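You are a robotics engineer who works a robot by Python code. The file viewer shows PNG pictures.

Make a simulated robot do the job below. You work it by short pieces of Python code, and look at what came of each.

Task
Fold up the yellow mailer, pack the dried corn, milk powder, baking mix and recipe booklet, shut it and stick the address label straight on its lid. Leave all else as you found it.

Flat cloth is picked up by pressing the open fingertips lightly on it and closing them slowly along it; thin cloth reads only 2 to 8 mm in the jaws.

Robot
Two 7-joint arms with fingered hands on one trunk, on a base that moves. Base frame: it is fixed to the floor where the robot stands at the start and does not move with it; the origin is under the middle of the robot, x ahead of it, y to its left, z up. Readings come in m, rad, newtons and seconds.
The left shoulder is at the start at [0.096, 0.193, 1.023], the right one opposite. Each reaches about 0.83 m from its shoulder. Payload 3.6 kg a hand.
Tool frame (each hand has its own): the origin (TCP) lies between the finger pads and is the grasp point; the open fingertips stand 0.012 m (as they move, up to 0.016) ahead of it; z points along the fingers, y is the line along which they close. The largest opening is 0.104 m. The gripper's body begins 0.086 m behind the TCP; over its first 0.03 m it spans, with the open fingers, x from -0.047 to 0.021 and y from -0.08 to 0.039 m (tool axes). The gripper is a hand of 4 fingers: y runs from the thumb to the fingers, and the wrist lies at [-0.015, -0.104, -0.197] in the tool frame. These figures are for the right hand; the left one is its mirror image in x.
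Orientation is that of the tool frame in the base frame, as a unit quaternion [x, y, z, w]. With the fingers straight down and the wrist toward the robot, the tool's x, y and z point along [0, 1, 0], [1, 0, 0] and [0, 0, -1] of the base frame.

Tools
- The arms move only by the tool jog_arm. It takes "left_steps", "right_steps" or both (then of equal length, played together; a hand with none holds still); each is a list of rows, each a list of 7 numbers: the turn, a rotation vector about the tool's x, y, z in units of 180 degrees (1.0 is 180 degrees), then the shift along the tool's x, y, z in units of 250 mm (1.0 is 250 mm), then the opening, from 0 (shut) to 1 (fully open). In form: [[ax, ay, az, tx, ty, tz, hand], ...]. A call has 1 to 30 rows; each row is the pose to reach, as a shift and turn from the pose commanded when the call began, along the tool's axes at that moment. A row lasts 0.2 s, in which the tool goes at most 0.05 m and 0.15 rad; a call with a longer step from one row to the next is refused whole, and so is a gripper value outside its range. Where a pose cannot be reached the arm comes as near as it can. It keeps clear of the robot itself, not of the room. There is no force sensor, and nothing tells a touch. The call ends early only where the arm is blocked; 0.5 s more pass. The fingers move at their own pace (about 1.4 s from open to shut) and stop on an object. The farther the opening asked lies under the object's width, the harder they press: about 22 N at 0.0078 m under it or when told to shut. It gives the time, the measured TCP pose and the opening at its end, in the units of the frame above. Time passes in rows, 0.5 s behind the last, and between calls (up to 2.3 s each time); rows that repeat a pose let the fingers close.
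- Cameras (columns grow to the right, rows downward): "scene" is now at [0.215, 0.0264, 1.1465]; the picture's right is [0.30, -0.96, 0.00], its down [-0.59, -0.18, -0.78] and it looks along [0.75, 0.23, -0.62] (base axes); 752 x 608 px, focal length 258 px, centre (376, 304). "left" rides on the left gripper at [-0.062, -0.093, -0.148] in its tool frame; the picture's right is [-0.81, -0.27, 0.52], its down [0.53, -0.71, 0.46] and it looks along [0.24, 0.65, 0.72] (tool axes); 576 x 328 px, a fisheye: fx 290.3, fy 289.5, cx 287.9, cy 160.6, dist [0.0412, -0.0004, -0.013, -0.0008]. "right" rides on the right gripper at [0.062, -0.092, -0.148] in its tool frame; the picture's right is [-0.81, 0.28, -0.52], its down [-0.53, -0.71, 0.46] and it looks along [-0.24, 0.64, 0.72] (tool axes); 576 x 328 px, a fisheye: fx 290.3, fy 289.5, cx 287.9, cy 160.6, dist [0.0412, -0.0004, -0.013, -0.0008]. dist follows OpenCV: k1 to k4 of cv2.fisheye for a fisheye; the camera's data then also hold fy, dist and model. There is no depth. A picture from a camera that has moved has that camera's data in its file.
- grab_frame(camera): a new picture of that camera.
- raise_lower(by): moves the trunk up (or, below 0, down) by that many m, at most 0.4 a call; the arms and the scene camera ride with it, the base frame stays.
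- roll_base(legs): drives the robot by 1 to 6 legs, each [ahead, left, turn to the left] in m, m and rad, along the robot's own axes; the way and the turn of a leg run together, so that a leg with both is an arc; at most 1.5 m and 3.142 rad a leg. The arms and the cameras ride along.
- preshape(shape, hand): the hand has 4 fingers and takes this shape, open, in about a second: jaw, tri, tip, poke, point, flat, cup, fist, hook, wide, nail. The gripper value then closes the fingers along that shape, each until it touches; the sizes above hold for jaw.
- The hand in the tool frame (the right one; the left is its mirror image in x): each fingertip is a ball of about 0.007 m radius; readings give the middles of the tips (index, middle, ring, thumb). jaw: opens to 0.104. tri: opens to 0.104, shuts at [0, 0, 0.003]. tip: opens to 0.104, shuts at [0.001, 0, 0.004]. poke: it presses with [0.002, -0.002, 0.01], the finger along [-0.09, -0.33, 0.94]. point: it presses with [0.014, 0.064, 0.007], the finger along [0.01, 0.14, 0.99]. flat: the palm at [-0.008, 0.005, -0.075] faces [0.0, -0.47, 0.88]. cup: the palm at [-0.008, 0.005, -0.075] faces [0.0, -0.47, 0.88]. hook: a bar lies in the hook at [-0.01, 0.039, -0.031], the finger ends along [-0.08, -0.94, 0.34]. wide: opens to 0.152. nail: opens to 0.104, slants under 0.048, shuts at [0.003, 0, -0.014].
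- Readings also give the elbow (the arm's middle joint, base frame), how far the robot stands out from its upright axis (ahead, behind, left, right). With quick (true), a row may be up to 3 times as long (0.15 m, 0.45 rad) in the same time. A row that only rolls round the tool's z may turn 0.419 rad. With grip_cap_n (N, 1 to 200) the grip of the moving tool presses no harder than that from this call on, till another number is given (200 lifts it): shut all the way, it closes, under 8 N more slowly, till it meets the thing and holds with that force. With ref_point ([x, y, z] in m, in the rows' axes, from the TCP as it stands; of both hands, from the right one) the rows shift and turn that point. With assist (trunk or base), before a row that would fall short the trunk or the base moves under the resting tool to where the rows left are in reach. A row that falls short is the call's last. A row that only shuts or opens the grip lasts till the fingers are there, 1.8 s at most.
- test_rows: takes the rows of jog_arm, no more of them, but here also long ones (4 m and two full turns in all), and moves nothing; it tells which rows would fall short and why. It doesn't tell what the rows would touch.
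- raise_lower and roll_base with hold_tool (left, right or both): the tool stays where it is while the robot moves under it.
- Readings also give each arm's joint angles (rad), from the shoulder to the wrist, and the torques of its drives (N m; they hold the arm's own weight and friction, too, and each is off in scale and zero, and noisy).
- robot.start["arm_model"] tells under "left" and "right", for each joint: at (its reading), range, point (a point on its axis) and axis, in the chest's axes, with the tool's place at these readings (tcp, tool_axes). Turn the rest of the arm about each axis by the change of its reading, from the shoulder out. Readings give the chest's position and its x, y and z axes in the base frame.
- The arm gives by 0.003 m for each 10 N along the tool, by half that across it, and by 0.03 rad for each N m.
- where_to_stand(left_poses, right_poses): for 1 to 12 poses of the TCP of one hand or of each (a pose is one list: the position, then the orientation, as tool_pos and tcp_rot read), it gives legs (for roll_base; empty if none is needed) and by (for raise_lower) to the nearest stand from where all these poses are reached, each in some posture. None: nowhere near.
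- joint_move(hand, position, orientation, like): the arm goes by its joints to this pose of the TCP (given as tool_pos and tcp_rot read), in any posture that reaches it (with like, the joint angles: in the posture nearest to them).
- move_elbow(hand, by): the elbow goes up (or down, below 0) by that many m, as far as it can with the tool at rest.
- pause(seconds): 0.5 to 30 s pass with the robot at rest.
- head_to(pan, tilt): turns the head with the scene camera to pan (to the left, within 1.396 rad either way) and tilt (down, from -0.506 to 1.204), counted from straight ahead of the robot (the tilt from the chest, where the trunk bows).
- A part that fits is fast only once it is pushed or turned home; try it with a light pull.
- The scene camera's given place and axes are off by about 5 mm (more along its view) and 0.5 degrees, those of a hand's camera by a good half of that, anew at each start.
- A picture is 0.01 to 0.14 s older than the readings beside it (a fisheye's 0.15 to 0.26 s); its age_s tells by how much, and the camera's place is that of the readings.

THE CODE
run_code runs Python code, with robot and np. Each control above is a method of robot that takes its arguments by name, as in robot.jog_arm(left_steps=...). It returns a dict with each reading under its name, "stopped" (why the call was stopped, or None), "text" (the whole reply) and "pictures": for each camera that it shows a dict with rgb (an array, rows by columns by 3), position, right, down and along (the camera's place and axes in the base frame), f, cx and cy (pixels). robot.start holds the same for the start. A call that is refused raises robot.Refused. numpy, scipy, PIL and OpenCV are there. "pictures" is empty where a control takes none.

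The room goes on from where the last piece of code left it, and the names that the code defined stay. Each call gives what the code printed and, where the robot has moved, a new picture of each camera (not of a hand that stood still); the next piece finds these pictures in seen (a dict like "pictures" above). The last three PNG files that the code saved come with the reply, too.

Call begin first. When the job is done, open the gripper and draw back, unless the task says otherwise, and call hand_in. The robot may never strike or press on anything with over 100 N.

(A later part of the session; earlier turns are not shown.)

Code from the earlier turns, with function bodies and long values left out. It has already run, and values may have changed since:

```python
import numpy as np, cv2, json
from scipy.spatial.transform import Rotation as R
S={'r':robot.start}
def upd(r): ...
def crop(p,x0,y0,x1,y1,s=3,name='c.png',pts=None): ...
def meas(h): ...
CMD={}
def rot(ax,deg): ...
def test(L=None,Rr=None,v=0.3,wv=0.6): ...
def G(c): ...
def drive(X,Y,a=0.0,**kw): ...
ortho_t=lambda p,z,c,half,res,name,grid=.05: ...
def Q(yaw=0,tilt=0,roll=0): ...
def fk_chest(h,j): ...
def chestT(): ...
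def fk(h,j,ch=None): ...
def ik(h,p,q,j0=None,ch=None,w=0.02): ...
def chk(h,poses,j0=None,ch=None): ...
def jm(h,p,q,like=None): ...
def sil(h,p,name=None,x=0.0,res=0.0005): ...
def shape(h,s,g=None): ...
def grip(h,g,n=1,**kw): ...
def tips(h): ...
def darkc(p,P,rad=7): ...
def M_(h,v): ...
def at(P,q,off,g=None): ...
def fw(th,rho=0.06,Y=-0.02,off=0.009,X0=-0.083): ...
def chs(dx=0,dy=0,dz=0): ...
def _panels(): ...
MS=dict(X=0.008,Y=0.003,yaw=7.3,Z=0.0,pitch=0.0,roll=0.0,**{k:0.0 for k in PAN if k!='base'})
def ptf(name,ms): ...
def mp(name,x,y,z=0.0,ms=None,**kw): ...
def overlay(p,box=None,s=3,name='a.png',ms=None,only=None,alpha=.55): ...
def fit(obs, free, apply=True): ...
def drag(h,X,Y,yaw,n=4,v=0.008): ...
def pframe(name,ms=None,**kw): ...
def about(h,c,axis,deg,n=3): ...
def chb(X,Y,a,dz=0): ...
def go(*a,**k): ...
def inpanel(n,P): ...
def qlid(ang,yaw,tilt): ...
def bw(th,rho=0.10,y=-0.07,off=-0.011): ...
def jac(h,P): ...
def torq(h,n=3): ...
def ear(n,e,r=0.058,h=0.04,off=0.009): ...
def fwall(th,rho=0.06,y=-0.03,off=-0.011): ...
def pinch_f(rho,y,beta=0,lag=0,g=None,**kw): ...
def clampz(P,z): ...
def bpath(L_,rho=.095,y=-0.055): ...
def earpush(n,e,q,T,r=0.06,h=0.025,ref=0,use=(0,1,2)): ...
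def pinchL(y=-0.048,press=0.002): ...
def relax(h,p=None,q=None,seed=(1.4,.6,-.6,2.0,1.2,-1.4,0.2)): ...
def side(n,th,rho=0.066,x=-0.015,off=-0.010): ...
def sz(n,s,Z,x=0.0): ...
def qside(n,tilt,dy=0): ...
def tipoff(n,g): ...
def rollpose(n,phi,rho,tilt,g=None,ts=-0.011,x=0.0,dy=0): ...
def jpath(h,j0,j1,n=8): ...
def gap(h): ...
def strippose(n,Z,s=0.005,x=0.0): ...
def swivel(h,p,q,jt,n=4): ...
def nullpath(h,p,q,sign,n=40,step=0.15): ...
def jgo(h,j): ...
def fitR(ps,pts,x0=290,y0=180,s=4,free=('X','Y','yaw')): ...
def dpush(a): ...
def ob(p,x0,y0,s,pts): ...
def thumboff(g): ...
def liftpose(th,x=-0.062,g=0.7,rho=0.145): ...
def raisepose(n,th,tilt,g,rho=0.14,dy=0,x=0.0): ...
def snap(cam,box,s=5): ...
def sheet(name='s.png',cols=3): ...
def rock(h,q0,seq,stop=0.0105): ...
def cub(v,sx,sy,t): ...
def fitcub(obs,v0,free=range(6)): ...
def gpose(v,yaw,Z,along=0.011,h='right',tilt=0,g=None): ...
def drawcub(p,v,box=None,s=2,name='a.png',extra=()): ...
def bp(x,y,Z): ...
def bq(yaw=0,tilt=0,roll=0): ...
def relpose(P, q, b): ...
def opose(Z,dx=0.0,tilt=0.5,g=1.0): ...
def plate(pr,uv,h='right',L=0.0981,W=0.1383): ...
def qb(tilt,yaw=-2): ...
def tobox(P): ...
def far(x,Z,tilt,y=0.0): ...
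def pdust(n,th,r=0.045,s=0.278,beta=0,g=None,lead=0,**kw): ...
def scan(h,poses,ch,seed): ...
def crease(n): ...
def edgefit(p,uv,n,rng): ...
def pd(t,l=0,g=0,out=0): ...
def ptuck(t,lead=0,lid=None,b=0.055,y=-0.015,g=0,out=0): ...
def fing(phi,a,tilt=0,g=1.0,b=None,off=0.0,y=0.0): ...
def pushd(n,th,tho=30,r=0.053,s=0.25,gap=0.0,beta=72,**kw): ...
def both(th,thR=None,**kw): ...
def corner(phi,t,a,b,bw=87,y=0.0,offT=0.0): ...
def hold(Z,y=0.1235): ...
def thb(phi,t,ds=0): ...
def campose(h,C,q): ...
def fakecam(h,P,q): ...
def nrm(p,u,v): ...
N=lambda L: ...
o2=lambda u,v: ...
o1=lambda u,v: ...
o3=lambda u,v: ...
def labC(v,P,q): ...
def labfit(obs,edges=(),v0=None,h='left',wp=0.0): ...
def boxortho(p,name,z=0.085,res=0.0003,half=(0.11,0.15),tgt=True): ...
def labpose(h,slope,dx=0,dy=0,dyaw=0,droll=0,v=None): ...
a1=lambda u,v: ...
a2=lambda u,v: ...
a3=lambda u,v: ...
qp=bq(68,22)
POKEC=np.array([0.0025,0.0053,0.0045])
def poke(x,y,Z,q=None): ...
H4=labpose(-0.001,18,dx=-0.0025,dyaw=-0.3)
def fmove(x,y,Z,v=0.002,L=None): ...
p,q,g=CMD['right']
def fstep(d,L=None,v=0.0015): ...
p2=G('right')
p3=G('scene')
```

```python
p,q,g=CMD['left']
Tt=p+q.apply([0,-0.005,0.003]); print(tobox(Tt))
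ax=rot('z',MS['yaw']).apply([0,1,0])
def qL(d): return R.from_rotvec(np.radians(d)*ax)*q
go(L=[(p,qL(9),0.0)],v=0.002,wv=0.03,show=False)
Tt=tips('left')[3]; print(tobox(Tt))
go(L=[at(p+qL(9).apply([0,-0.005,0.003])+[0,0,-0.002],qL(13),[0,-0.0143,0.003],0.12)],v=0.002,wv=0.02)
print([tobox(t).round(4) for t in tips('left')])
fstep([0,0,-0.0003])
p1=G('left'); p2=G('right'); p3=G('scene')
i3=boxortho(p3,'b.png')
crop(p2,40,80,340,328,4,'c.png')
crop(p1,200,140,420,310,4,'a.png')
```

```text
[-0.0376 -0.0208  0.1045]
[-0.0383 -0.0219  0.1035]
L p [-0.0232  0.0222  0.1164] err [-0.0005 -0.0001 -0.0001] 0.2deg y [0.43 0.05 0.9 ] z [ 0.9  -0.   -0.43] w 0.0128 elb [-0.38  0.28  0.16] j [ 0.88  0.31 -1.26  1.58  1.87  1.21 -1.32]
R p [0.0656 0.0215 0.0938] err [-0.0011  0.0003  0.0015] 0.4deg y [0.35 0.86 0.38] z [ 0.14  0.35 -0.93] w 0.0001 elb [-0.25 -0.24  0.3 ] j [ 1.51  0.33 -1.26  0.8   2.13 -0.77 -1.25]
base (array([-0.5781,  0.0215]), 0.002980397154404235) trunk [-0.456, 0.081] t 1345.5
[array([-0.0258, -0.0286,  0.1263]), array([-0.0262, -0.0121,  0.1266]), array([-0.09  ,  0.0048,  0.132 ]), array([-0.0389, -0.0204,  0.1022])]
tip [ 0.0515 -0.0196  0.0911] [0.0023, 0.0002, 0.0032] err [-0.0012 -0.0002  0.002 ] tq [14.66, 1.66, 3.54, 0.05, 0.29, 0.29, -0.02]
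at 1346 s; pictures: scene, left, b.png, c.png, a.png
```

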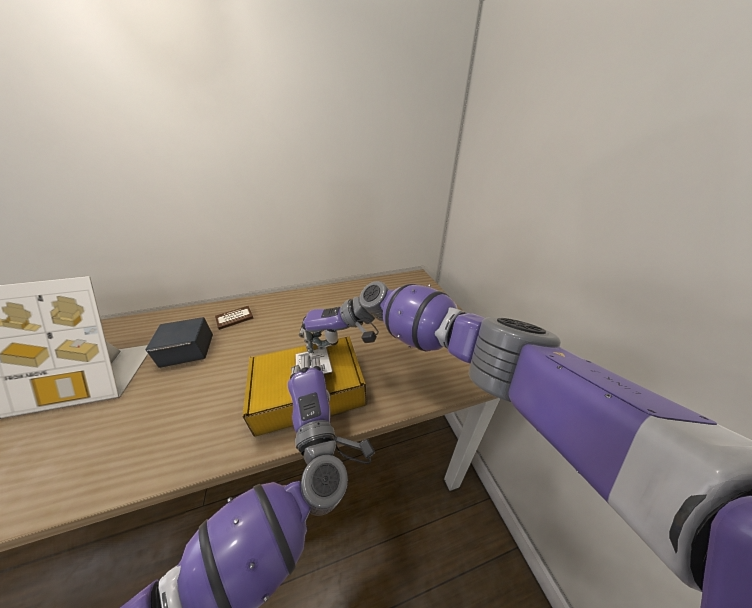

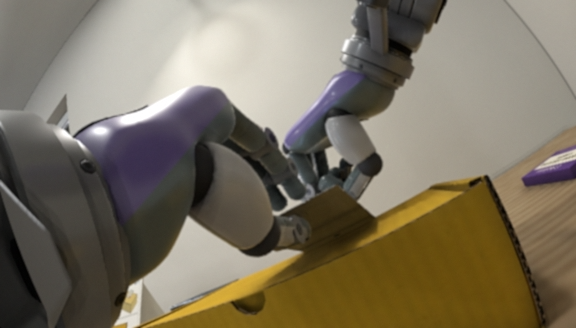

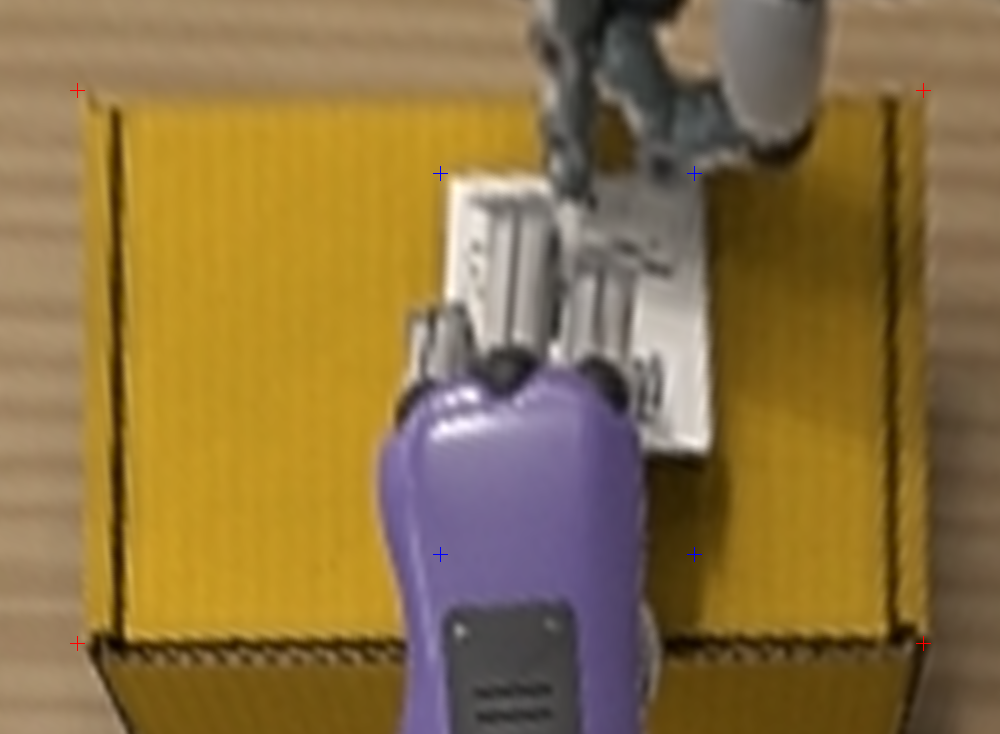

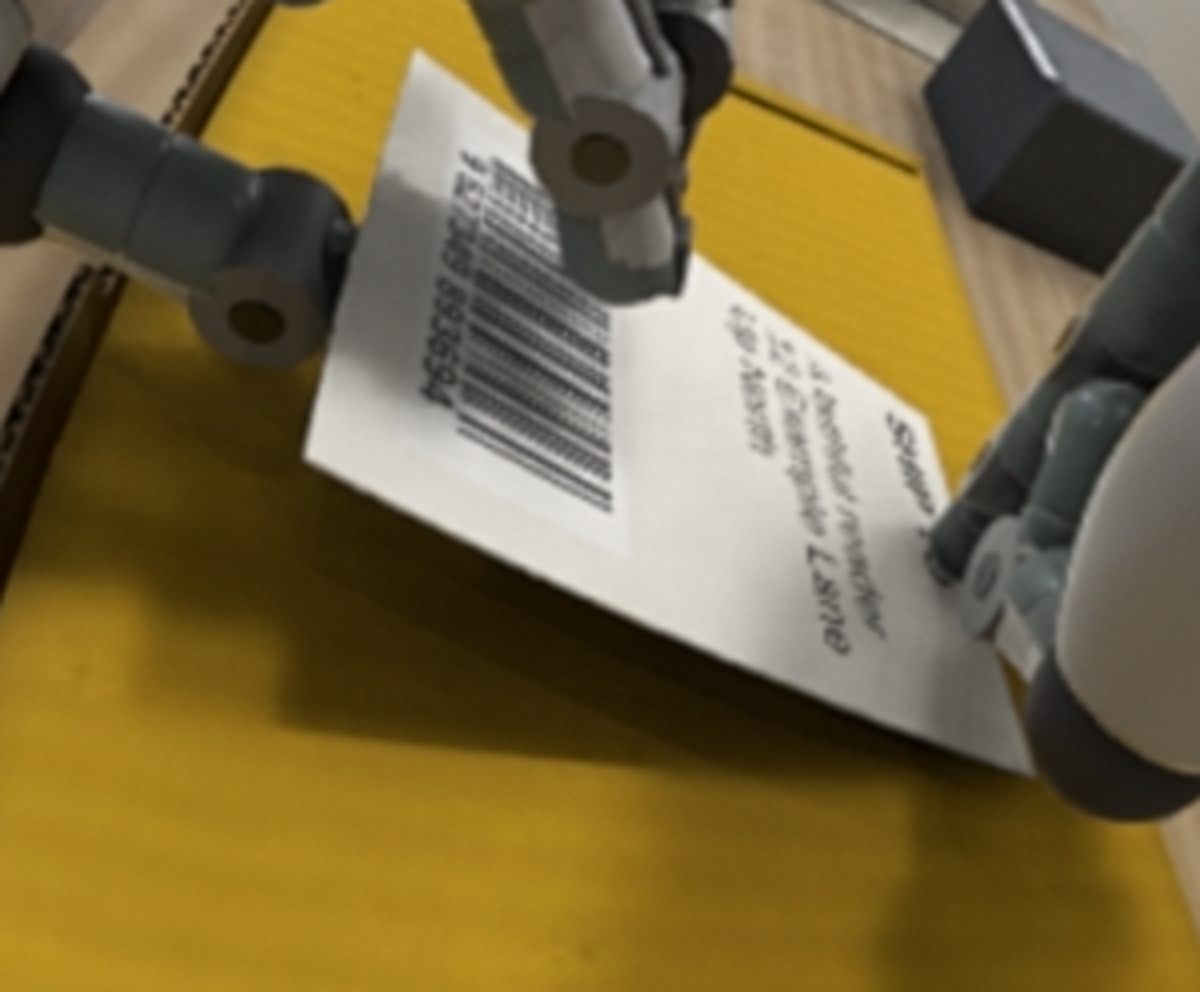

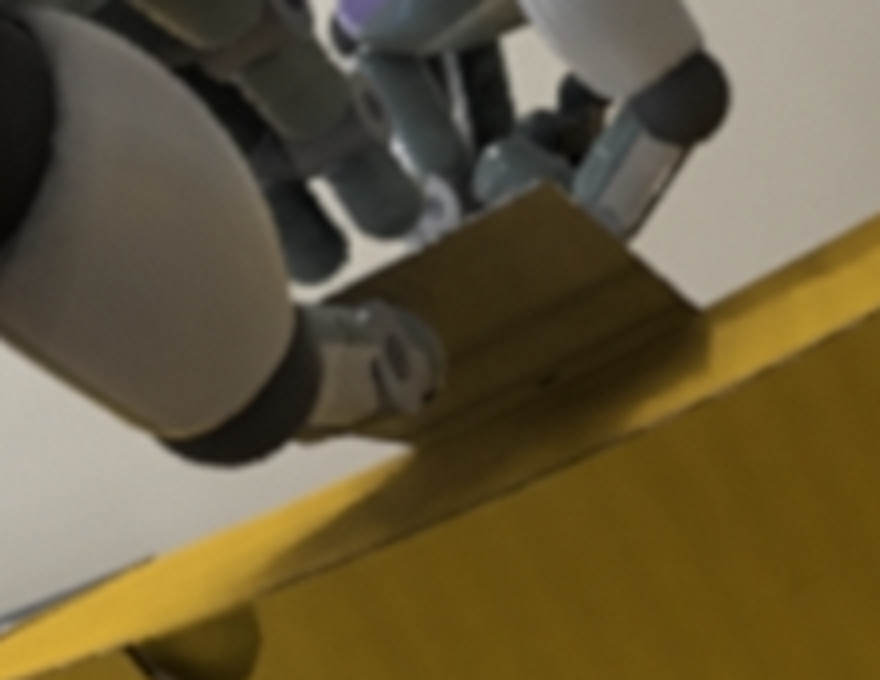

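```python
p,q,g=CMD['left']; pr_,qr_,gr_=CMD['right']
ex=rot('z',MS['yaw']).apply([1,0,0])
go(L=[(p-0.004*ex-[0,0,0.004],q,g),(p-0.014*ex-[0,0,0.005],q,g)],Rr=[(pr_-[0,0,0.0003],qr_,gr_),(pr_-[0,0,0.0005],qr_,gr_)],v=0.0015,wv=0.02)
print([tobox(t).round(4) for t in tips('left')])
p1=G('left'); p2=G('right'); p3=G('scene')
i3=boxortho(p3,'b.png')
crop(p2,40,80,340,328,4,'c.png')
crop(p1,200,140,420,310,4,'a.png')
```

```text
L p [-0.0358  0.0225  0.1106] err [ 0.0009  0.0003 -0.0009] 0.2deg y [0.42 0.05 0.9 ] z [ 0.91 -0.01 -0.42] w 0.0128 elb [-0.38  0.29  0.16] j [ 0.85  0.32 -1.27  1.6   1.84  1.23 -1.32]
R p [0.0655 0.021  0.0933] err [-0.0012 -0.0001  0.0018] 0.4deg y [0.35 0.86 0.38] z [ 0.14  0.35 -0.93] w 0.0001 elb [-0.25 -0.24  0.3 ] j [ 1.51  0.33 -1.26  0.8   2.13 -0.77 -1.25]
base (array([-0.5781,  0.0215]), 0.002980397154404235) trunk [-0.456, 0.081] t 1348.7
[array([-0.0384, -0.0282,  0.1206]), array([-0.0387, -0.0117,  0.1209]), array([-0.1024,  0.0054,  0.126 ]), array([-0.0514, -0.02  ,  0.0964])]
at 1349 s; pictures: scene, left, b.png, c.png, a.png
```

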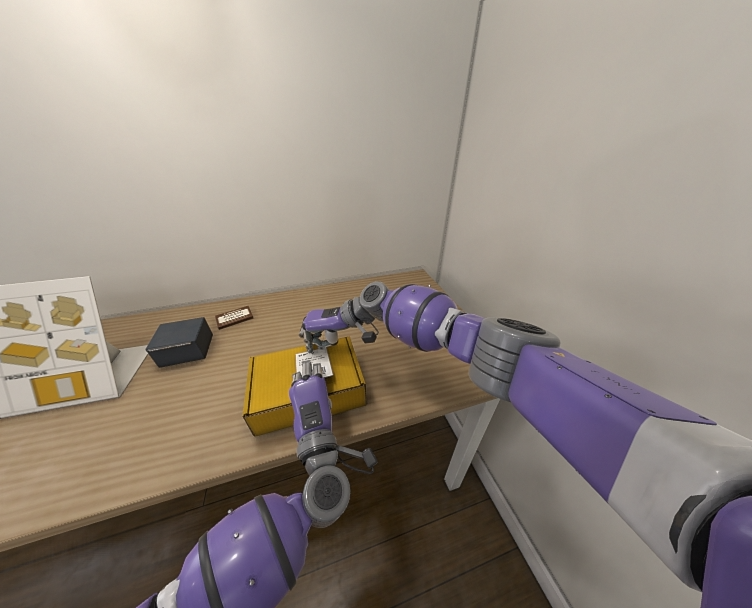

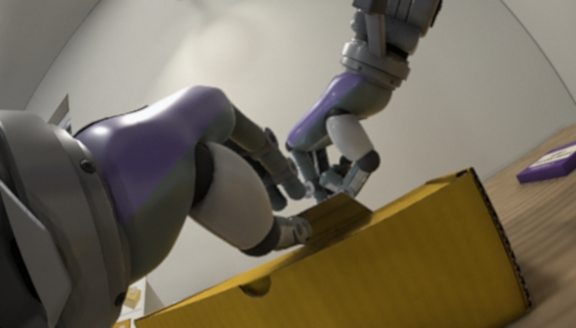

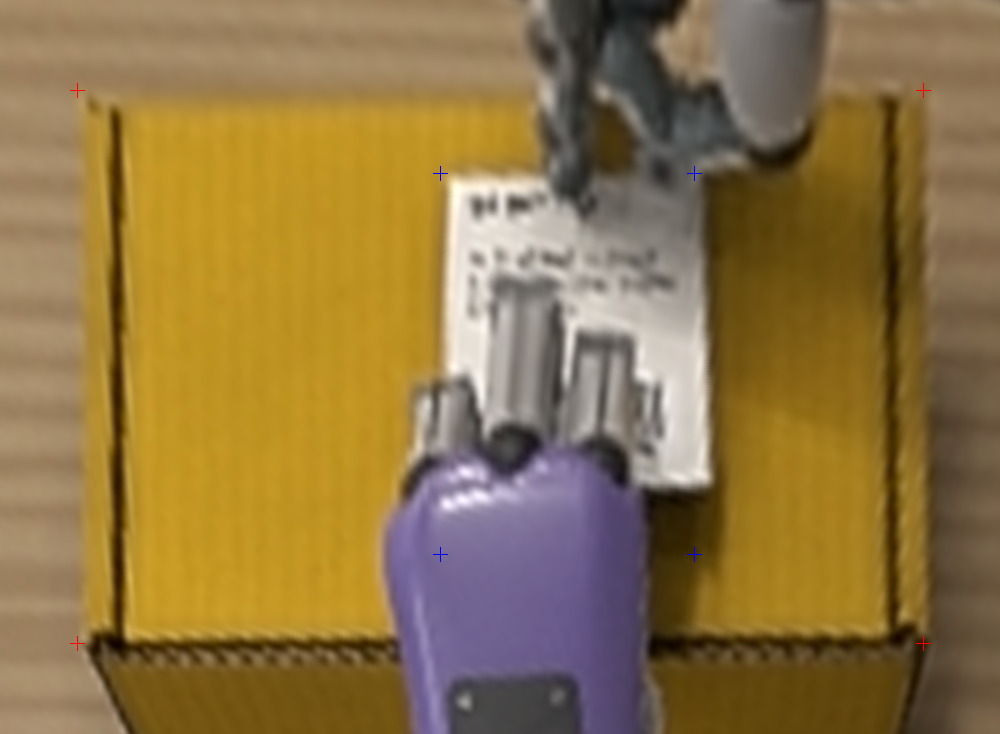

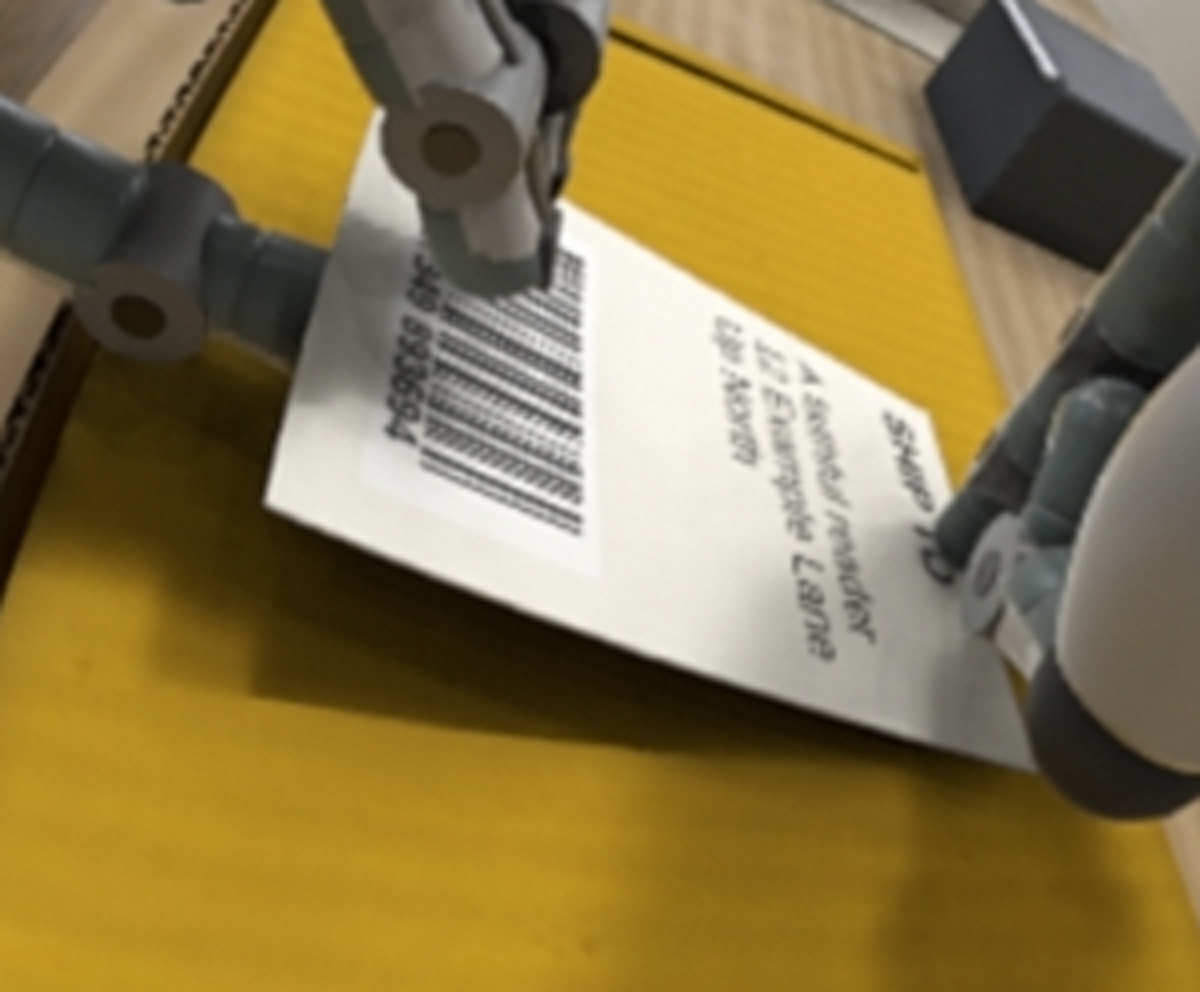

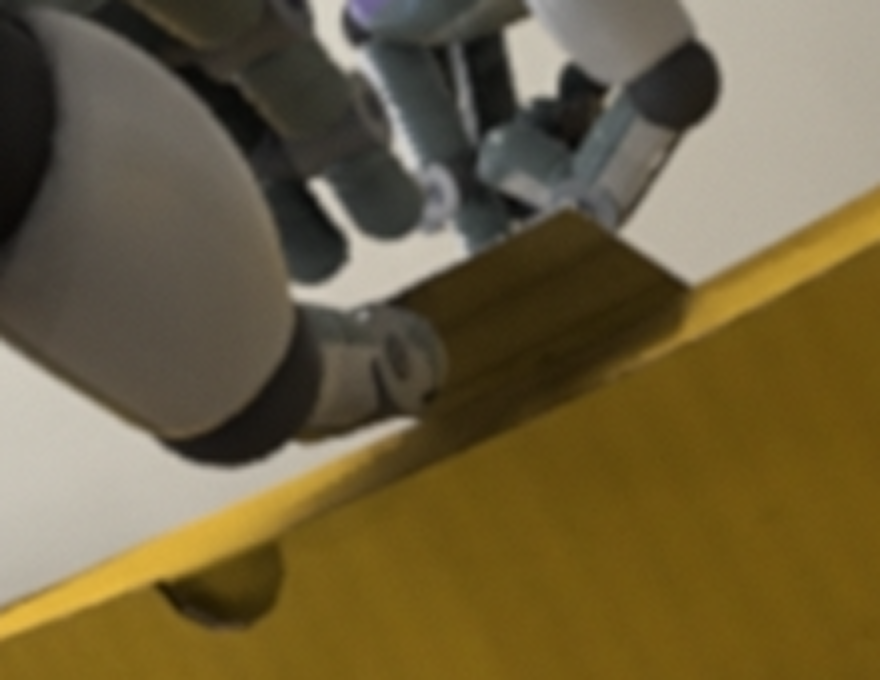

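```python
p,q,g=CMD['left']; pr_,qr_,gr_=CMD['right']
go(L=[(p-0.007*ex-[0,0,0.002],q,g),(p-0.022*ex-[0,0,0.002],q,g)],Rr=[(pr_-[0,0,0.0002],qr_,gr_),(pr_-[0,0,0.0006],qr_,gr_)],v=0.0012,wv=0.02)
print([tobox(t).round(4) for t in tips('left')])
p1=G('left'); p2=G('right'); p3=G('scene')
i3=boxortho(p3,'b.png')
crop(p2,40,80,340,328,4,'c.png')
crop(p1,200,140,420,310,4,'a.png')
```

```text
L p [-0.0578  0.0226  0.11  ] err [0.0009 0.0004 0.0005] 0.2deg y [0.42 0.05 0.9 ] z [ 0.91 -0.01 -0.42] w 0.0129 elb [-0.4   0.29  0.15] j [ 0.82  0.34 -1.3   1.66  1.83  1.27 -1.34]
R p [0.0676 0.0196 0.0914] err [ 0.0009 -0.0015  0.0005] 0.4deg y [0.35 0.86 0.38] z [ 0.14  0.35 -0.93] w 0.0001 elb [-0.25 -0.24  0.3 ] j [ 1.51  0.32 -1.25  0.79  2.14 -0.77 -1.26]
base (array([-0.5781,  0.0215]), 0.002980397154404235) trunk [-0.456, 0.081] t 1353.2
[array([-0.0604, -0.0281,  0.12  ]), array([-0.0607, -0.0116,  0.1203]), array([-0.1244,  0.0055,  0.1254]), array([-0.0734, -0.0199,  0.0958])]
at 1353 s; pictures: scene, left, b.png, c.png, a.png
```

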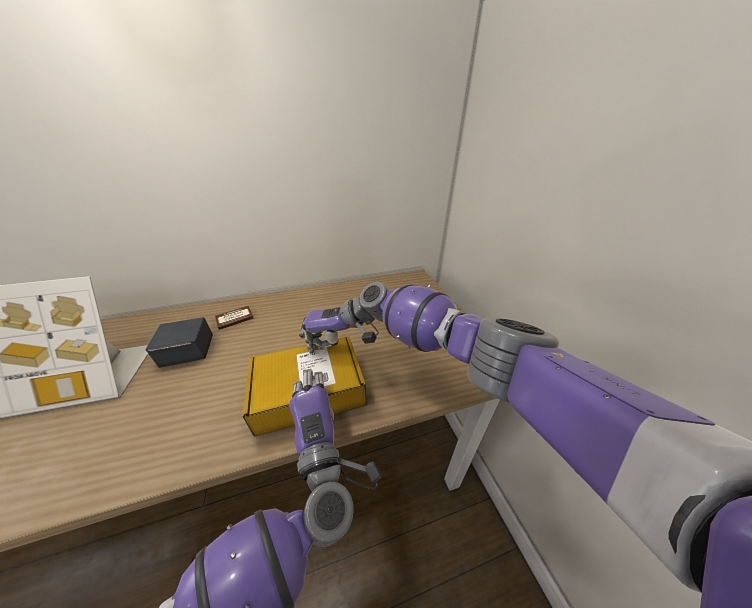

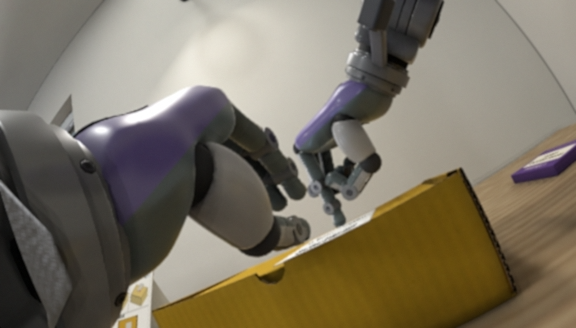

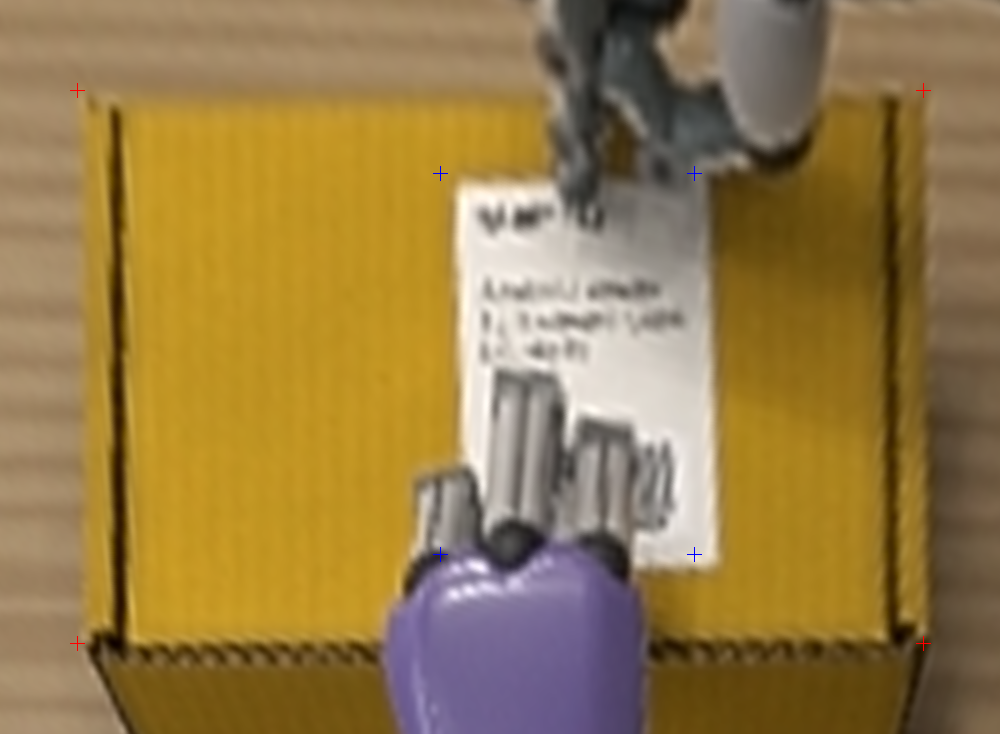

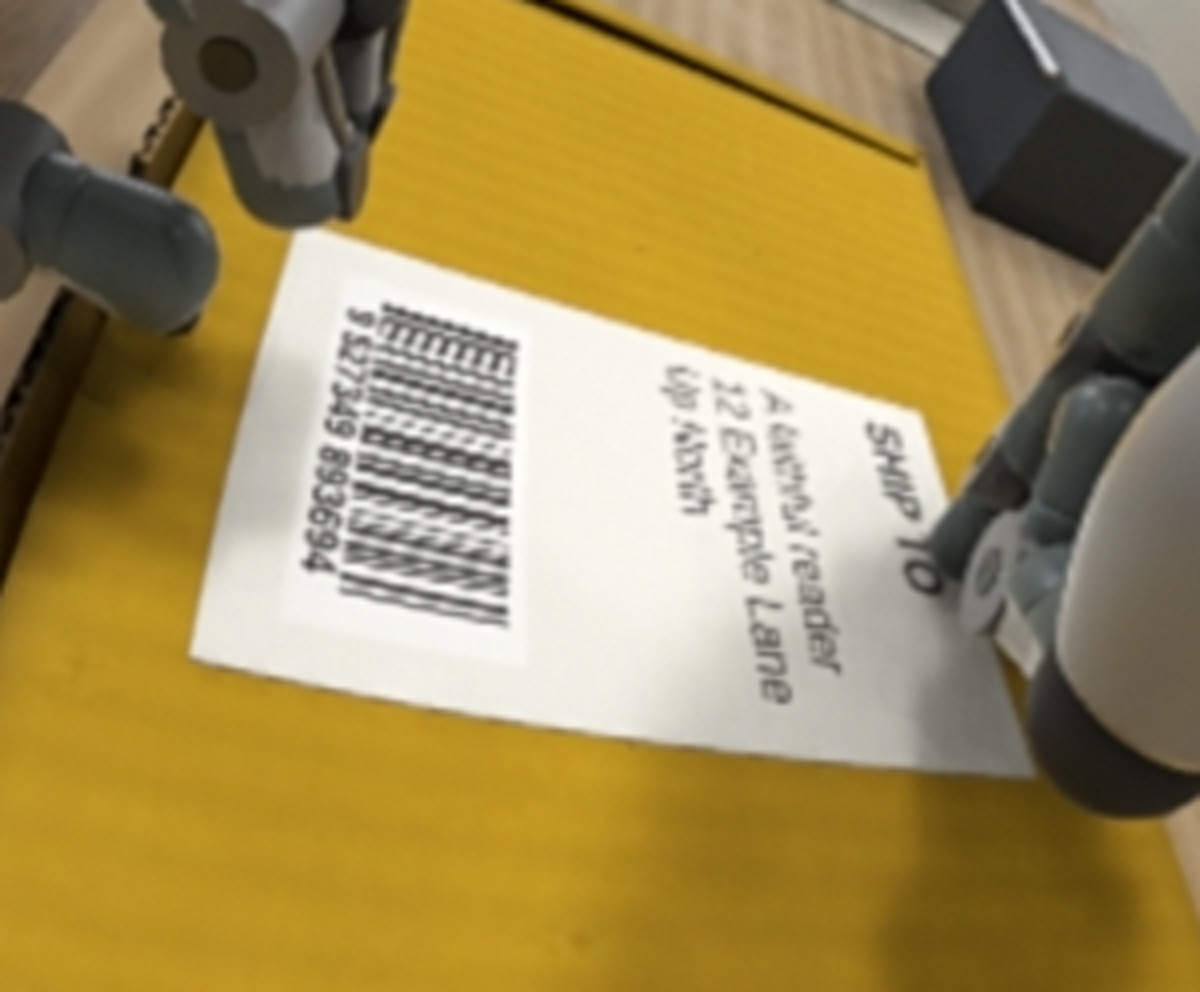

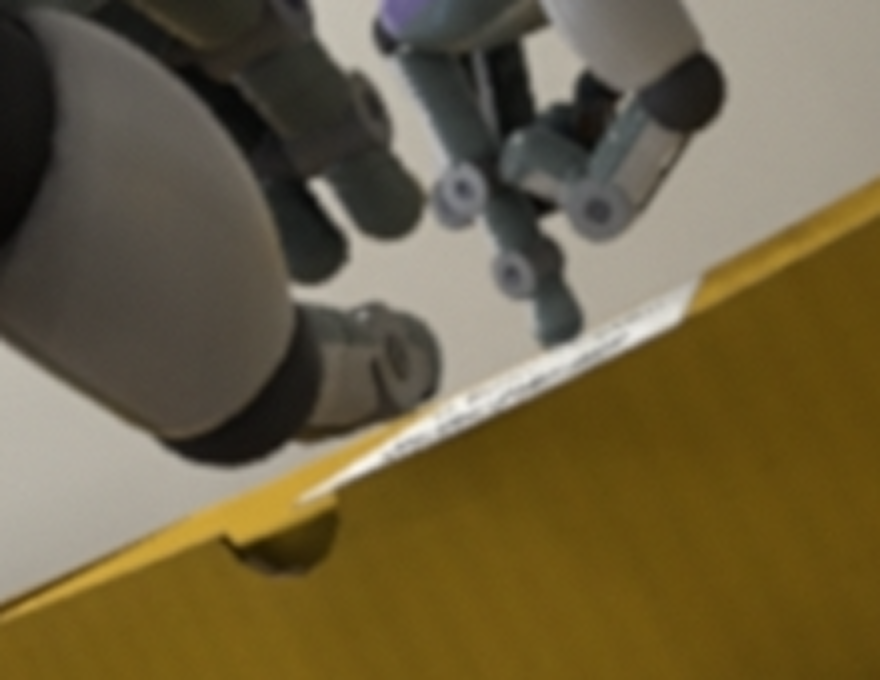

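```python
p,q,g=CMD['left']
go(L=[(p+[-0.02,0.0,0.01],q,g),(p+[-0.05,0.12,0.06],q,g)],v=0.015,wv=0.05)
p1=G('left'); p2=G('right'); p3=G('scene')
i2=boxortho(p2,'a.png',z=0.082); i3=boxortho(p3,'b.png')
```

```text
L p [-0.1058  0.1414  0.17  ] err [ 0.0029 -0.0007  0.0005] 0.1deg y [0.43 0.05 0.9 ] z [ 0.91 -0.01 -0.43] w 0.0129 elb [-0.44  0.41  0.2 ] j [ 0.72  0.78 -1.22  2.15  1.9   1.28 -1.39]
R p [0.0675 0.02   0.0916] err [ 0.0008 -0.0011  0.0007] 0.4deg y [0.35 0.86 0.38] z [ 0.14  0.35 -0.93] w 0.0001 elb [-0.25 -0.24  0.3 ] j [ 1.51  0.32 -1.25  0.79  2.14 -0.77 -1.26]
base (array([-0.5781,  0.0215]), 0.002980397154404235) trunk [-0.456, 0.081] t 1355.9
at 1356 s; pictures: scene, left, a.png, b.png
```

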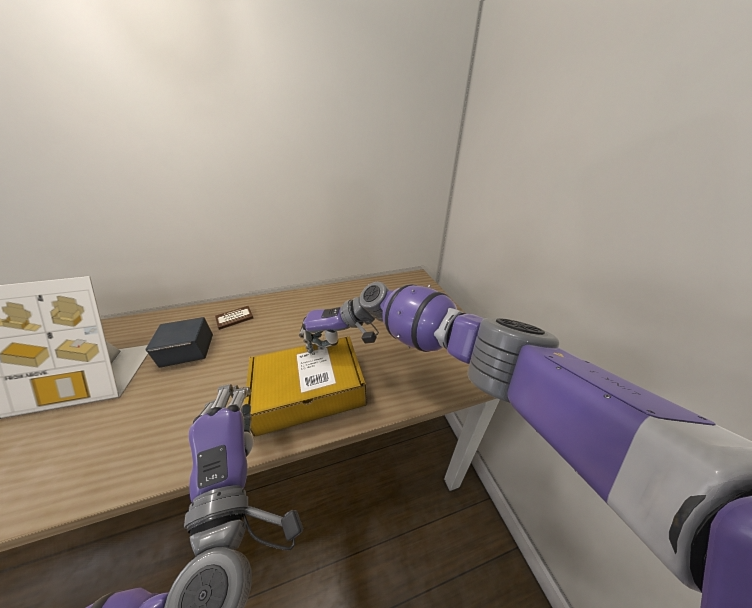

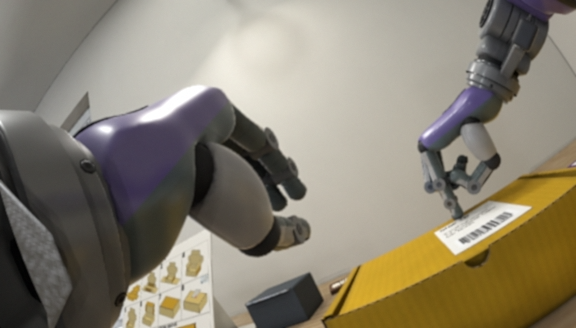

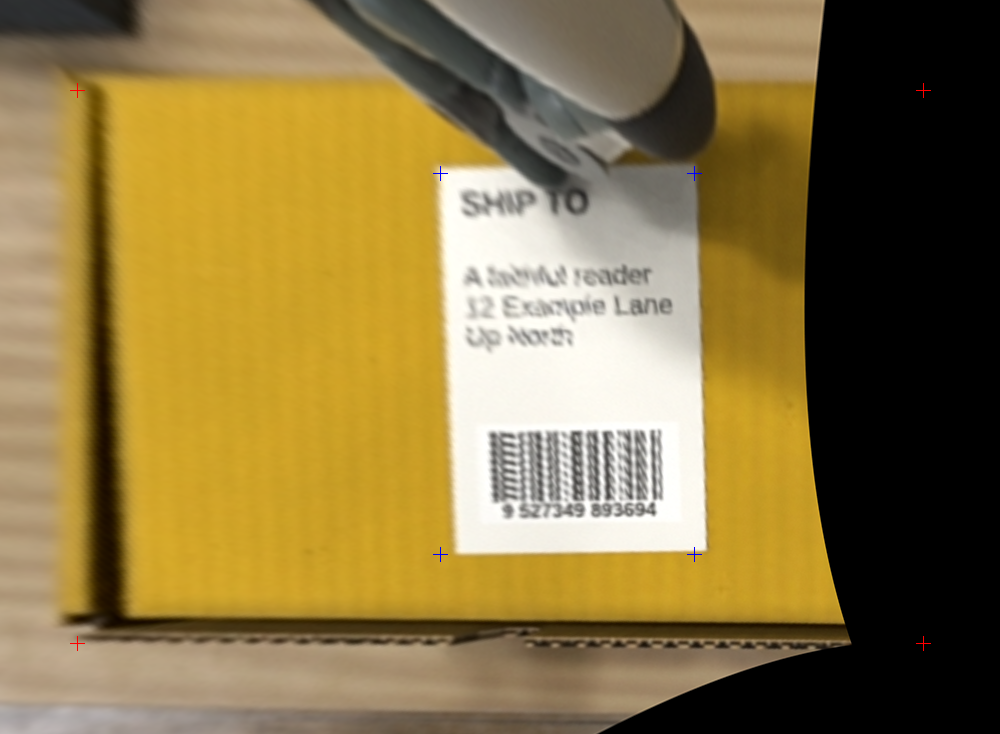

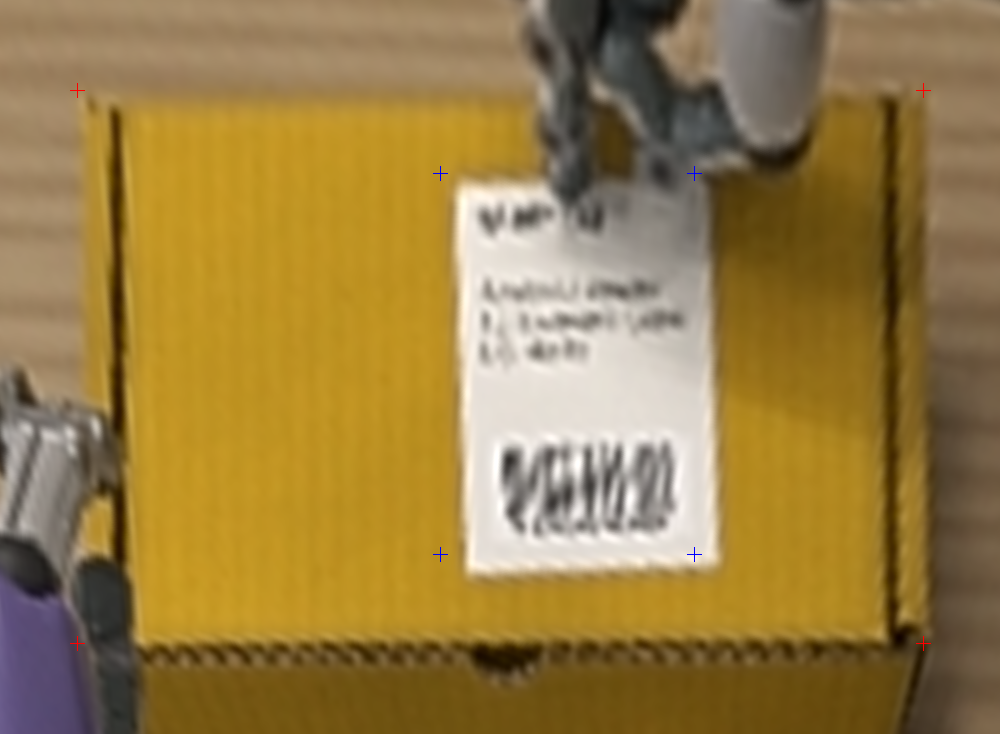

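```python
shape('left','poke'); upd(robot.pause(seconds=0.6)); print(S['r']['left_fingertips'])
qpl=bq(-25,25)
POKEL=np.array([-0.0029,-0.0006,0.0027])
def pokeL(x,y,Z): return at(bp(x,y,Z),qpl,POKEL,1.0)
W=[pokeL(-0.07,0.06,0.16),pokeL(-0.045,-0.024,0.13),pokeL(-0.045,-0.024,0.10)]
chk('left',W); test(L=W)
```

```text
[[-0.002, -0.0002, 0.0029], [0.0093, -0.0042, -0.0468], [0.0253, -0.0069, -0.0561], [-0.0059, -0.0036, -0.0403]]
l [-0.057  0.105  0.163] e 0.0037 3.4 j [ 2.32  0.67 -2.56  2.13  2.85  0.8  -0.87] marg 0.01 elb [-0.28  0.4   0.49] wr [-0.21  0.21  0.29]
l [-0.032  0.021  0.133] e 0.0068 6.4 j [ 2.23  0.34 -2.56  1.92  2.85  0.86 -0.65] marg 0.01 elb [-0.23  0.31  0.48] wr [-0.18  0.14  0.25]
l [-0.032  0.021  0.103] e 0.0054 5.0 j [ 2.15  0.31 -2.56  1.86  2.85  0.89 -0.66] marg 0.01 elb [-0.23  0.3   0.46] wr [-0.19  0.13  0.22]
left hand would fall short: row 2, 3, 4 (row 2: joint 5 at its end (1 is at the shoulder); short by 0.019 m and 0.244 rad; another posture of the arm reaches the last pose; with assist the robot looks for a place from which the rows are in reach)
left fingertips at the last pose, as now bent (base frame): [[0.672, -0.008, 0.901], [0.645, -0.005, 0.945], [0.634, 0.009, 0.952], [0.653, -0.018, 0.94]]
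at 1358 s; pictures: scene, left
```

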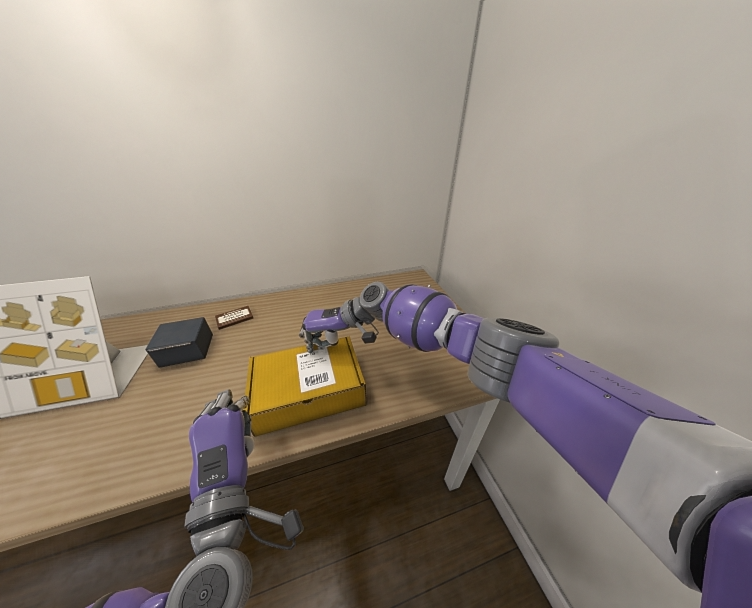

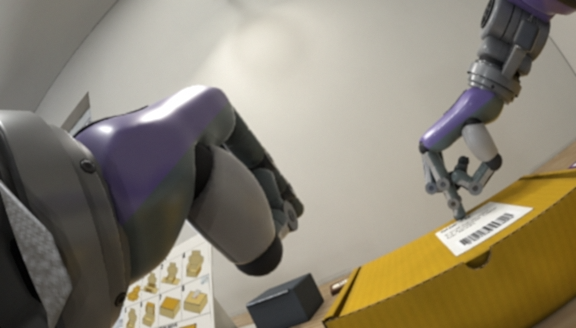

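```python
shape('left','tri',0.75); print(S['r']['left_fingertips'])
def fL(x,y,Z,q): return at(bp(x,y,Z),q,[0,0.046,0.004],0.75)
for q in (bq(0,42),bq(-10,42),bq(0,48)):
    W=[fL(-0.06,0.06,0.18,q),fL(-0.045,-0.024,0.13,q),fL(-0.045,-0.024,0.088,q)]
    chk('left',W); print(tobox(W[-1][0]+q.apply([0,-0.047,0.003])).round(3),'cam',(W[-1][0]+q.apply([-0.062,-0.093,-0.148])).round(3))
```

```text
[[-0.0086, 0.046, 0.0036], [0.0091, 0.0451, 0.0046], [0.0253, -0.0069, -0.0561], [0.0005, -0.0473, 0.0031]]
l [-0.085  0.102  0.152] e 0.0000 0.0 j [ 0.91  0.67 -1.19  2.22  2.54  1.35 -1.78] marg 0.29 elb [-0.39  0.39  0.2 ] wr [-0.29  0.12  0.23]
l [-0.069  0.018  0.102] e 0.0000 0.0 j [ 0.92  0.39 -1.28  1.91  2.41  1.34 -1.73] marg 0.45 elb [-0.37  0.31  0.17] wr [-0.28  0.03  0.18]
l [-0.069  0.018  0.06 ] e 0.0000 0.0 j [ 0.89  0.37 -1.31  1.79  2.34  1.28 -1.62] marg 0.52 elb [-0.38  0.3   0.16] wr [-0.28  0.03  0.14]
[-0.115 -0.024  0.027] cam [-0.237 -0.044  0.108]
l [-0.084  0.108  0.152] e 0.0000 0.0 j [ 0.98  0.84 -1.24  2.24  2.61  1.12 -1.7 ] marg 0.25 elb [-0.39  0.43  0.24] wr [-0.29  0.16  0.23]
l [-0.069  0.025  0.102] e 0.0000 0.0 j [ 0.97  0.53 -1.31  1.97  2.48  1.15 -1.7 ] marg 0.38 elb [-0.37  0.35  0.19] wr [-0.27  0.08  0.18]
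l [-0.069  0.025  0.06 ] e 0.0000 0.0 j [ 0.93  0.5  -1.34  1.85  2.38  1.09 -1.59] marg 0.48 elb [-0.38  0.34  0.18] wr [-0.27  0.08  0.14]
[-0.114 -0.012  0.027] cam [-0.245 -0.008  0.108]
l [-0.082  0.102  0.148] e 0.0000 0.0 j [ 0.86  0.67 -1.2   2.16  2.37  1.29 -1.7 ] marg 0.35 elb [-0.4   0.39  0.2 ] wr [-0.3   0.12  0.2 ]
l [-0.066  0.018  0.098] e 0.0000 0.0 j [ 0.88  0.38 -1.29  1.85  2.24  1.29 -1.65] marg 0.62 elb [-0.38  0.3   0.16] wr [-0.28  0.03  0.15]
l [-0.066  0.018  0.056] e 0.0000 0.0 j [ 0.85  0.36 -1.32  1.71  2.17  1.25 -1.52] marg 0.69 elb [-0.39  0.3   0.16] wr [-0.28  0.03  0.11]
[-0.108 -0.024  0.02 ] cam [-0.238 -0.044  0.086]
at 1360 s; pictures: scene, left
```

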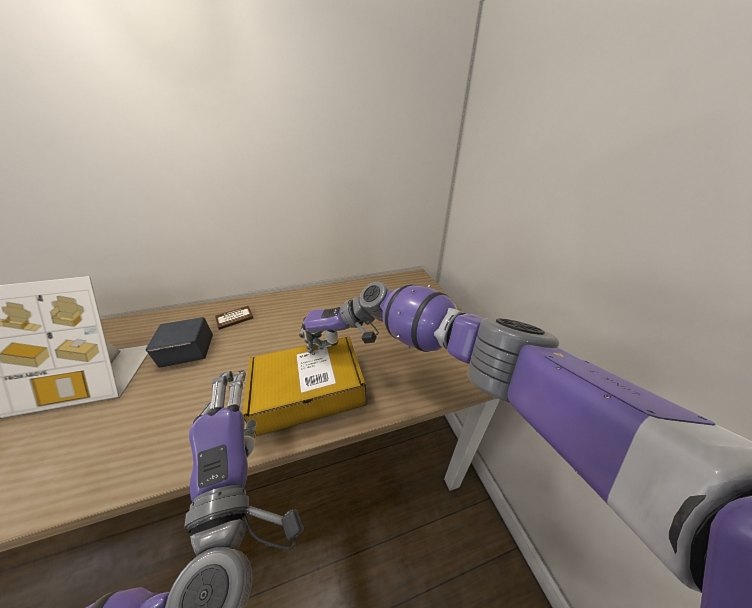

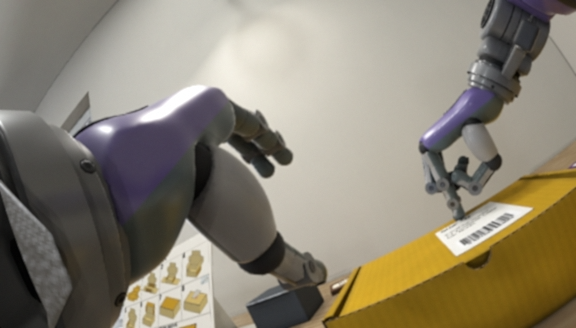

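```python
shape('left','jaw',0.7); print(S['r']['left_fingertips'])
qf=bq(0,38)
def fL(x,y,Z,q=qf): return at(bp(x,y,Z),q,[0.0025,0.0434,0.004],0.7)
W=[fL(-0.06,0.06,0.19),fL(-0.045,-0.027,0.14),fL(-0.045,-0.027,0.096)]
chk('left',W); test(L=W)
go(L=W,v=0.012,wv=0.08)
print([tobox(t).round(4) for t in tips('left')],S['r']['left_joint torques'])
p2=G('right'); crop(p2,40,80,340,328,4,'c.png')
```

```text
[[-0.0053, 0.043, 0.0044], [0.0115, 0.0437, 0.004], [0.0264, 0.044, 0.0006], [0.0, -0.0429, 0.003]]
l [-0.085  0.1    0.166] e 0.0000 0.0 j [ 0.97  0.66 -1.16  2.26  2.69  1.42 -1.85] marg 0.17 elb [-0.37  0.39  0.21] wr [-0.29  0.11  0.26]
l [-0.069  0.013  0.116] e 0.0000 0.0 j [ 0.97  0.37 -1.27  1.96  2.55  1.41 -1.8 ] marg 0.32 elb [-0.35  0.3   0.18] wr [-0.27  0.03  0.21]
l [-0.069  0.013  0.072] e 0.0000 0.0 j [ 0.93  0.37 -1.31  1.84  2.47  1.33 -1.7 ] marg 0.39 elb [-0.37  0.3   0.17] wr [-0.27  0.03  0.16]
every row is in reach
left fingertips at the last pose, as now bent (base frame): [[0.679, -0.018, 0.897], [0.668, -0.004, 0.897], [0.656, 0.006, 0.901], [0.626, -0.059, 0.845]]
L p [-0.0681  0.0126  0.0711] err [ 0.0012 -0.     -0.0013] 0.3deg y [0.79 0.   0.62] z [ 0.62 -0.   -0.79] w 0.0738 elb [-0.37  0.3   0.16] j [ 0.89  0.35 -1.26  1.83  2.45  1.3  -1.72]
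R p [0.0677 0.0197 0.0914] err [ 0.0009 -0.0014  0.0005] 0.4deg y [0.35 0.86 0.38] z [ 0.14  0.35 -0.93] w 0.0001 elb [-0.25 -0.24  0.3 ] j [ 1.51  0.32 -1.26  0.8   2.13 -0.77 -1.26]
base (array([-0.5781,  0.0215]), 0.002980397154404235) trunk [-0.456, 0.081] t 1366.5
[array([-0.044 , -0.0348,  0.0942]), array([-0.0441, -0.019 ,  0.0947]), array([-0.0455, -0.0031,  0.0977]), array([-0.1134, -0.0302,  0.042 ])] [10.63, -2.39, 4.17, 4.53, -0.82, -0.26, -0.01]
at 1367 s; pictures: scene, left, c.png
```

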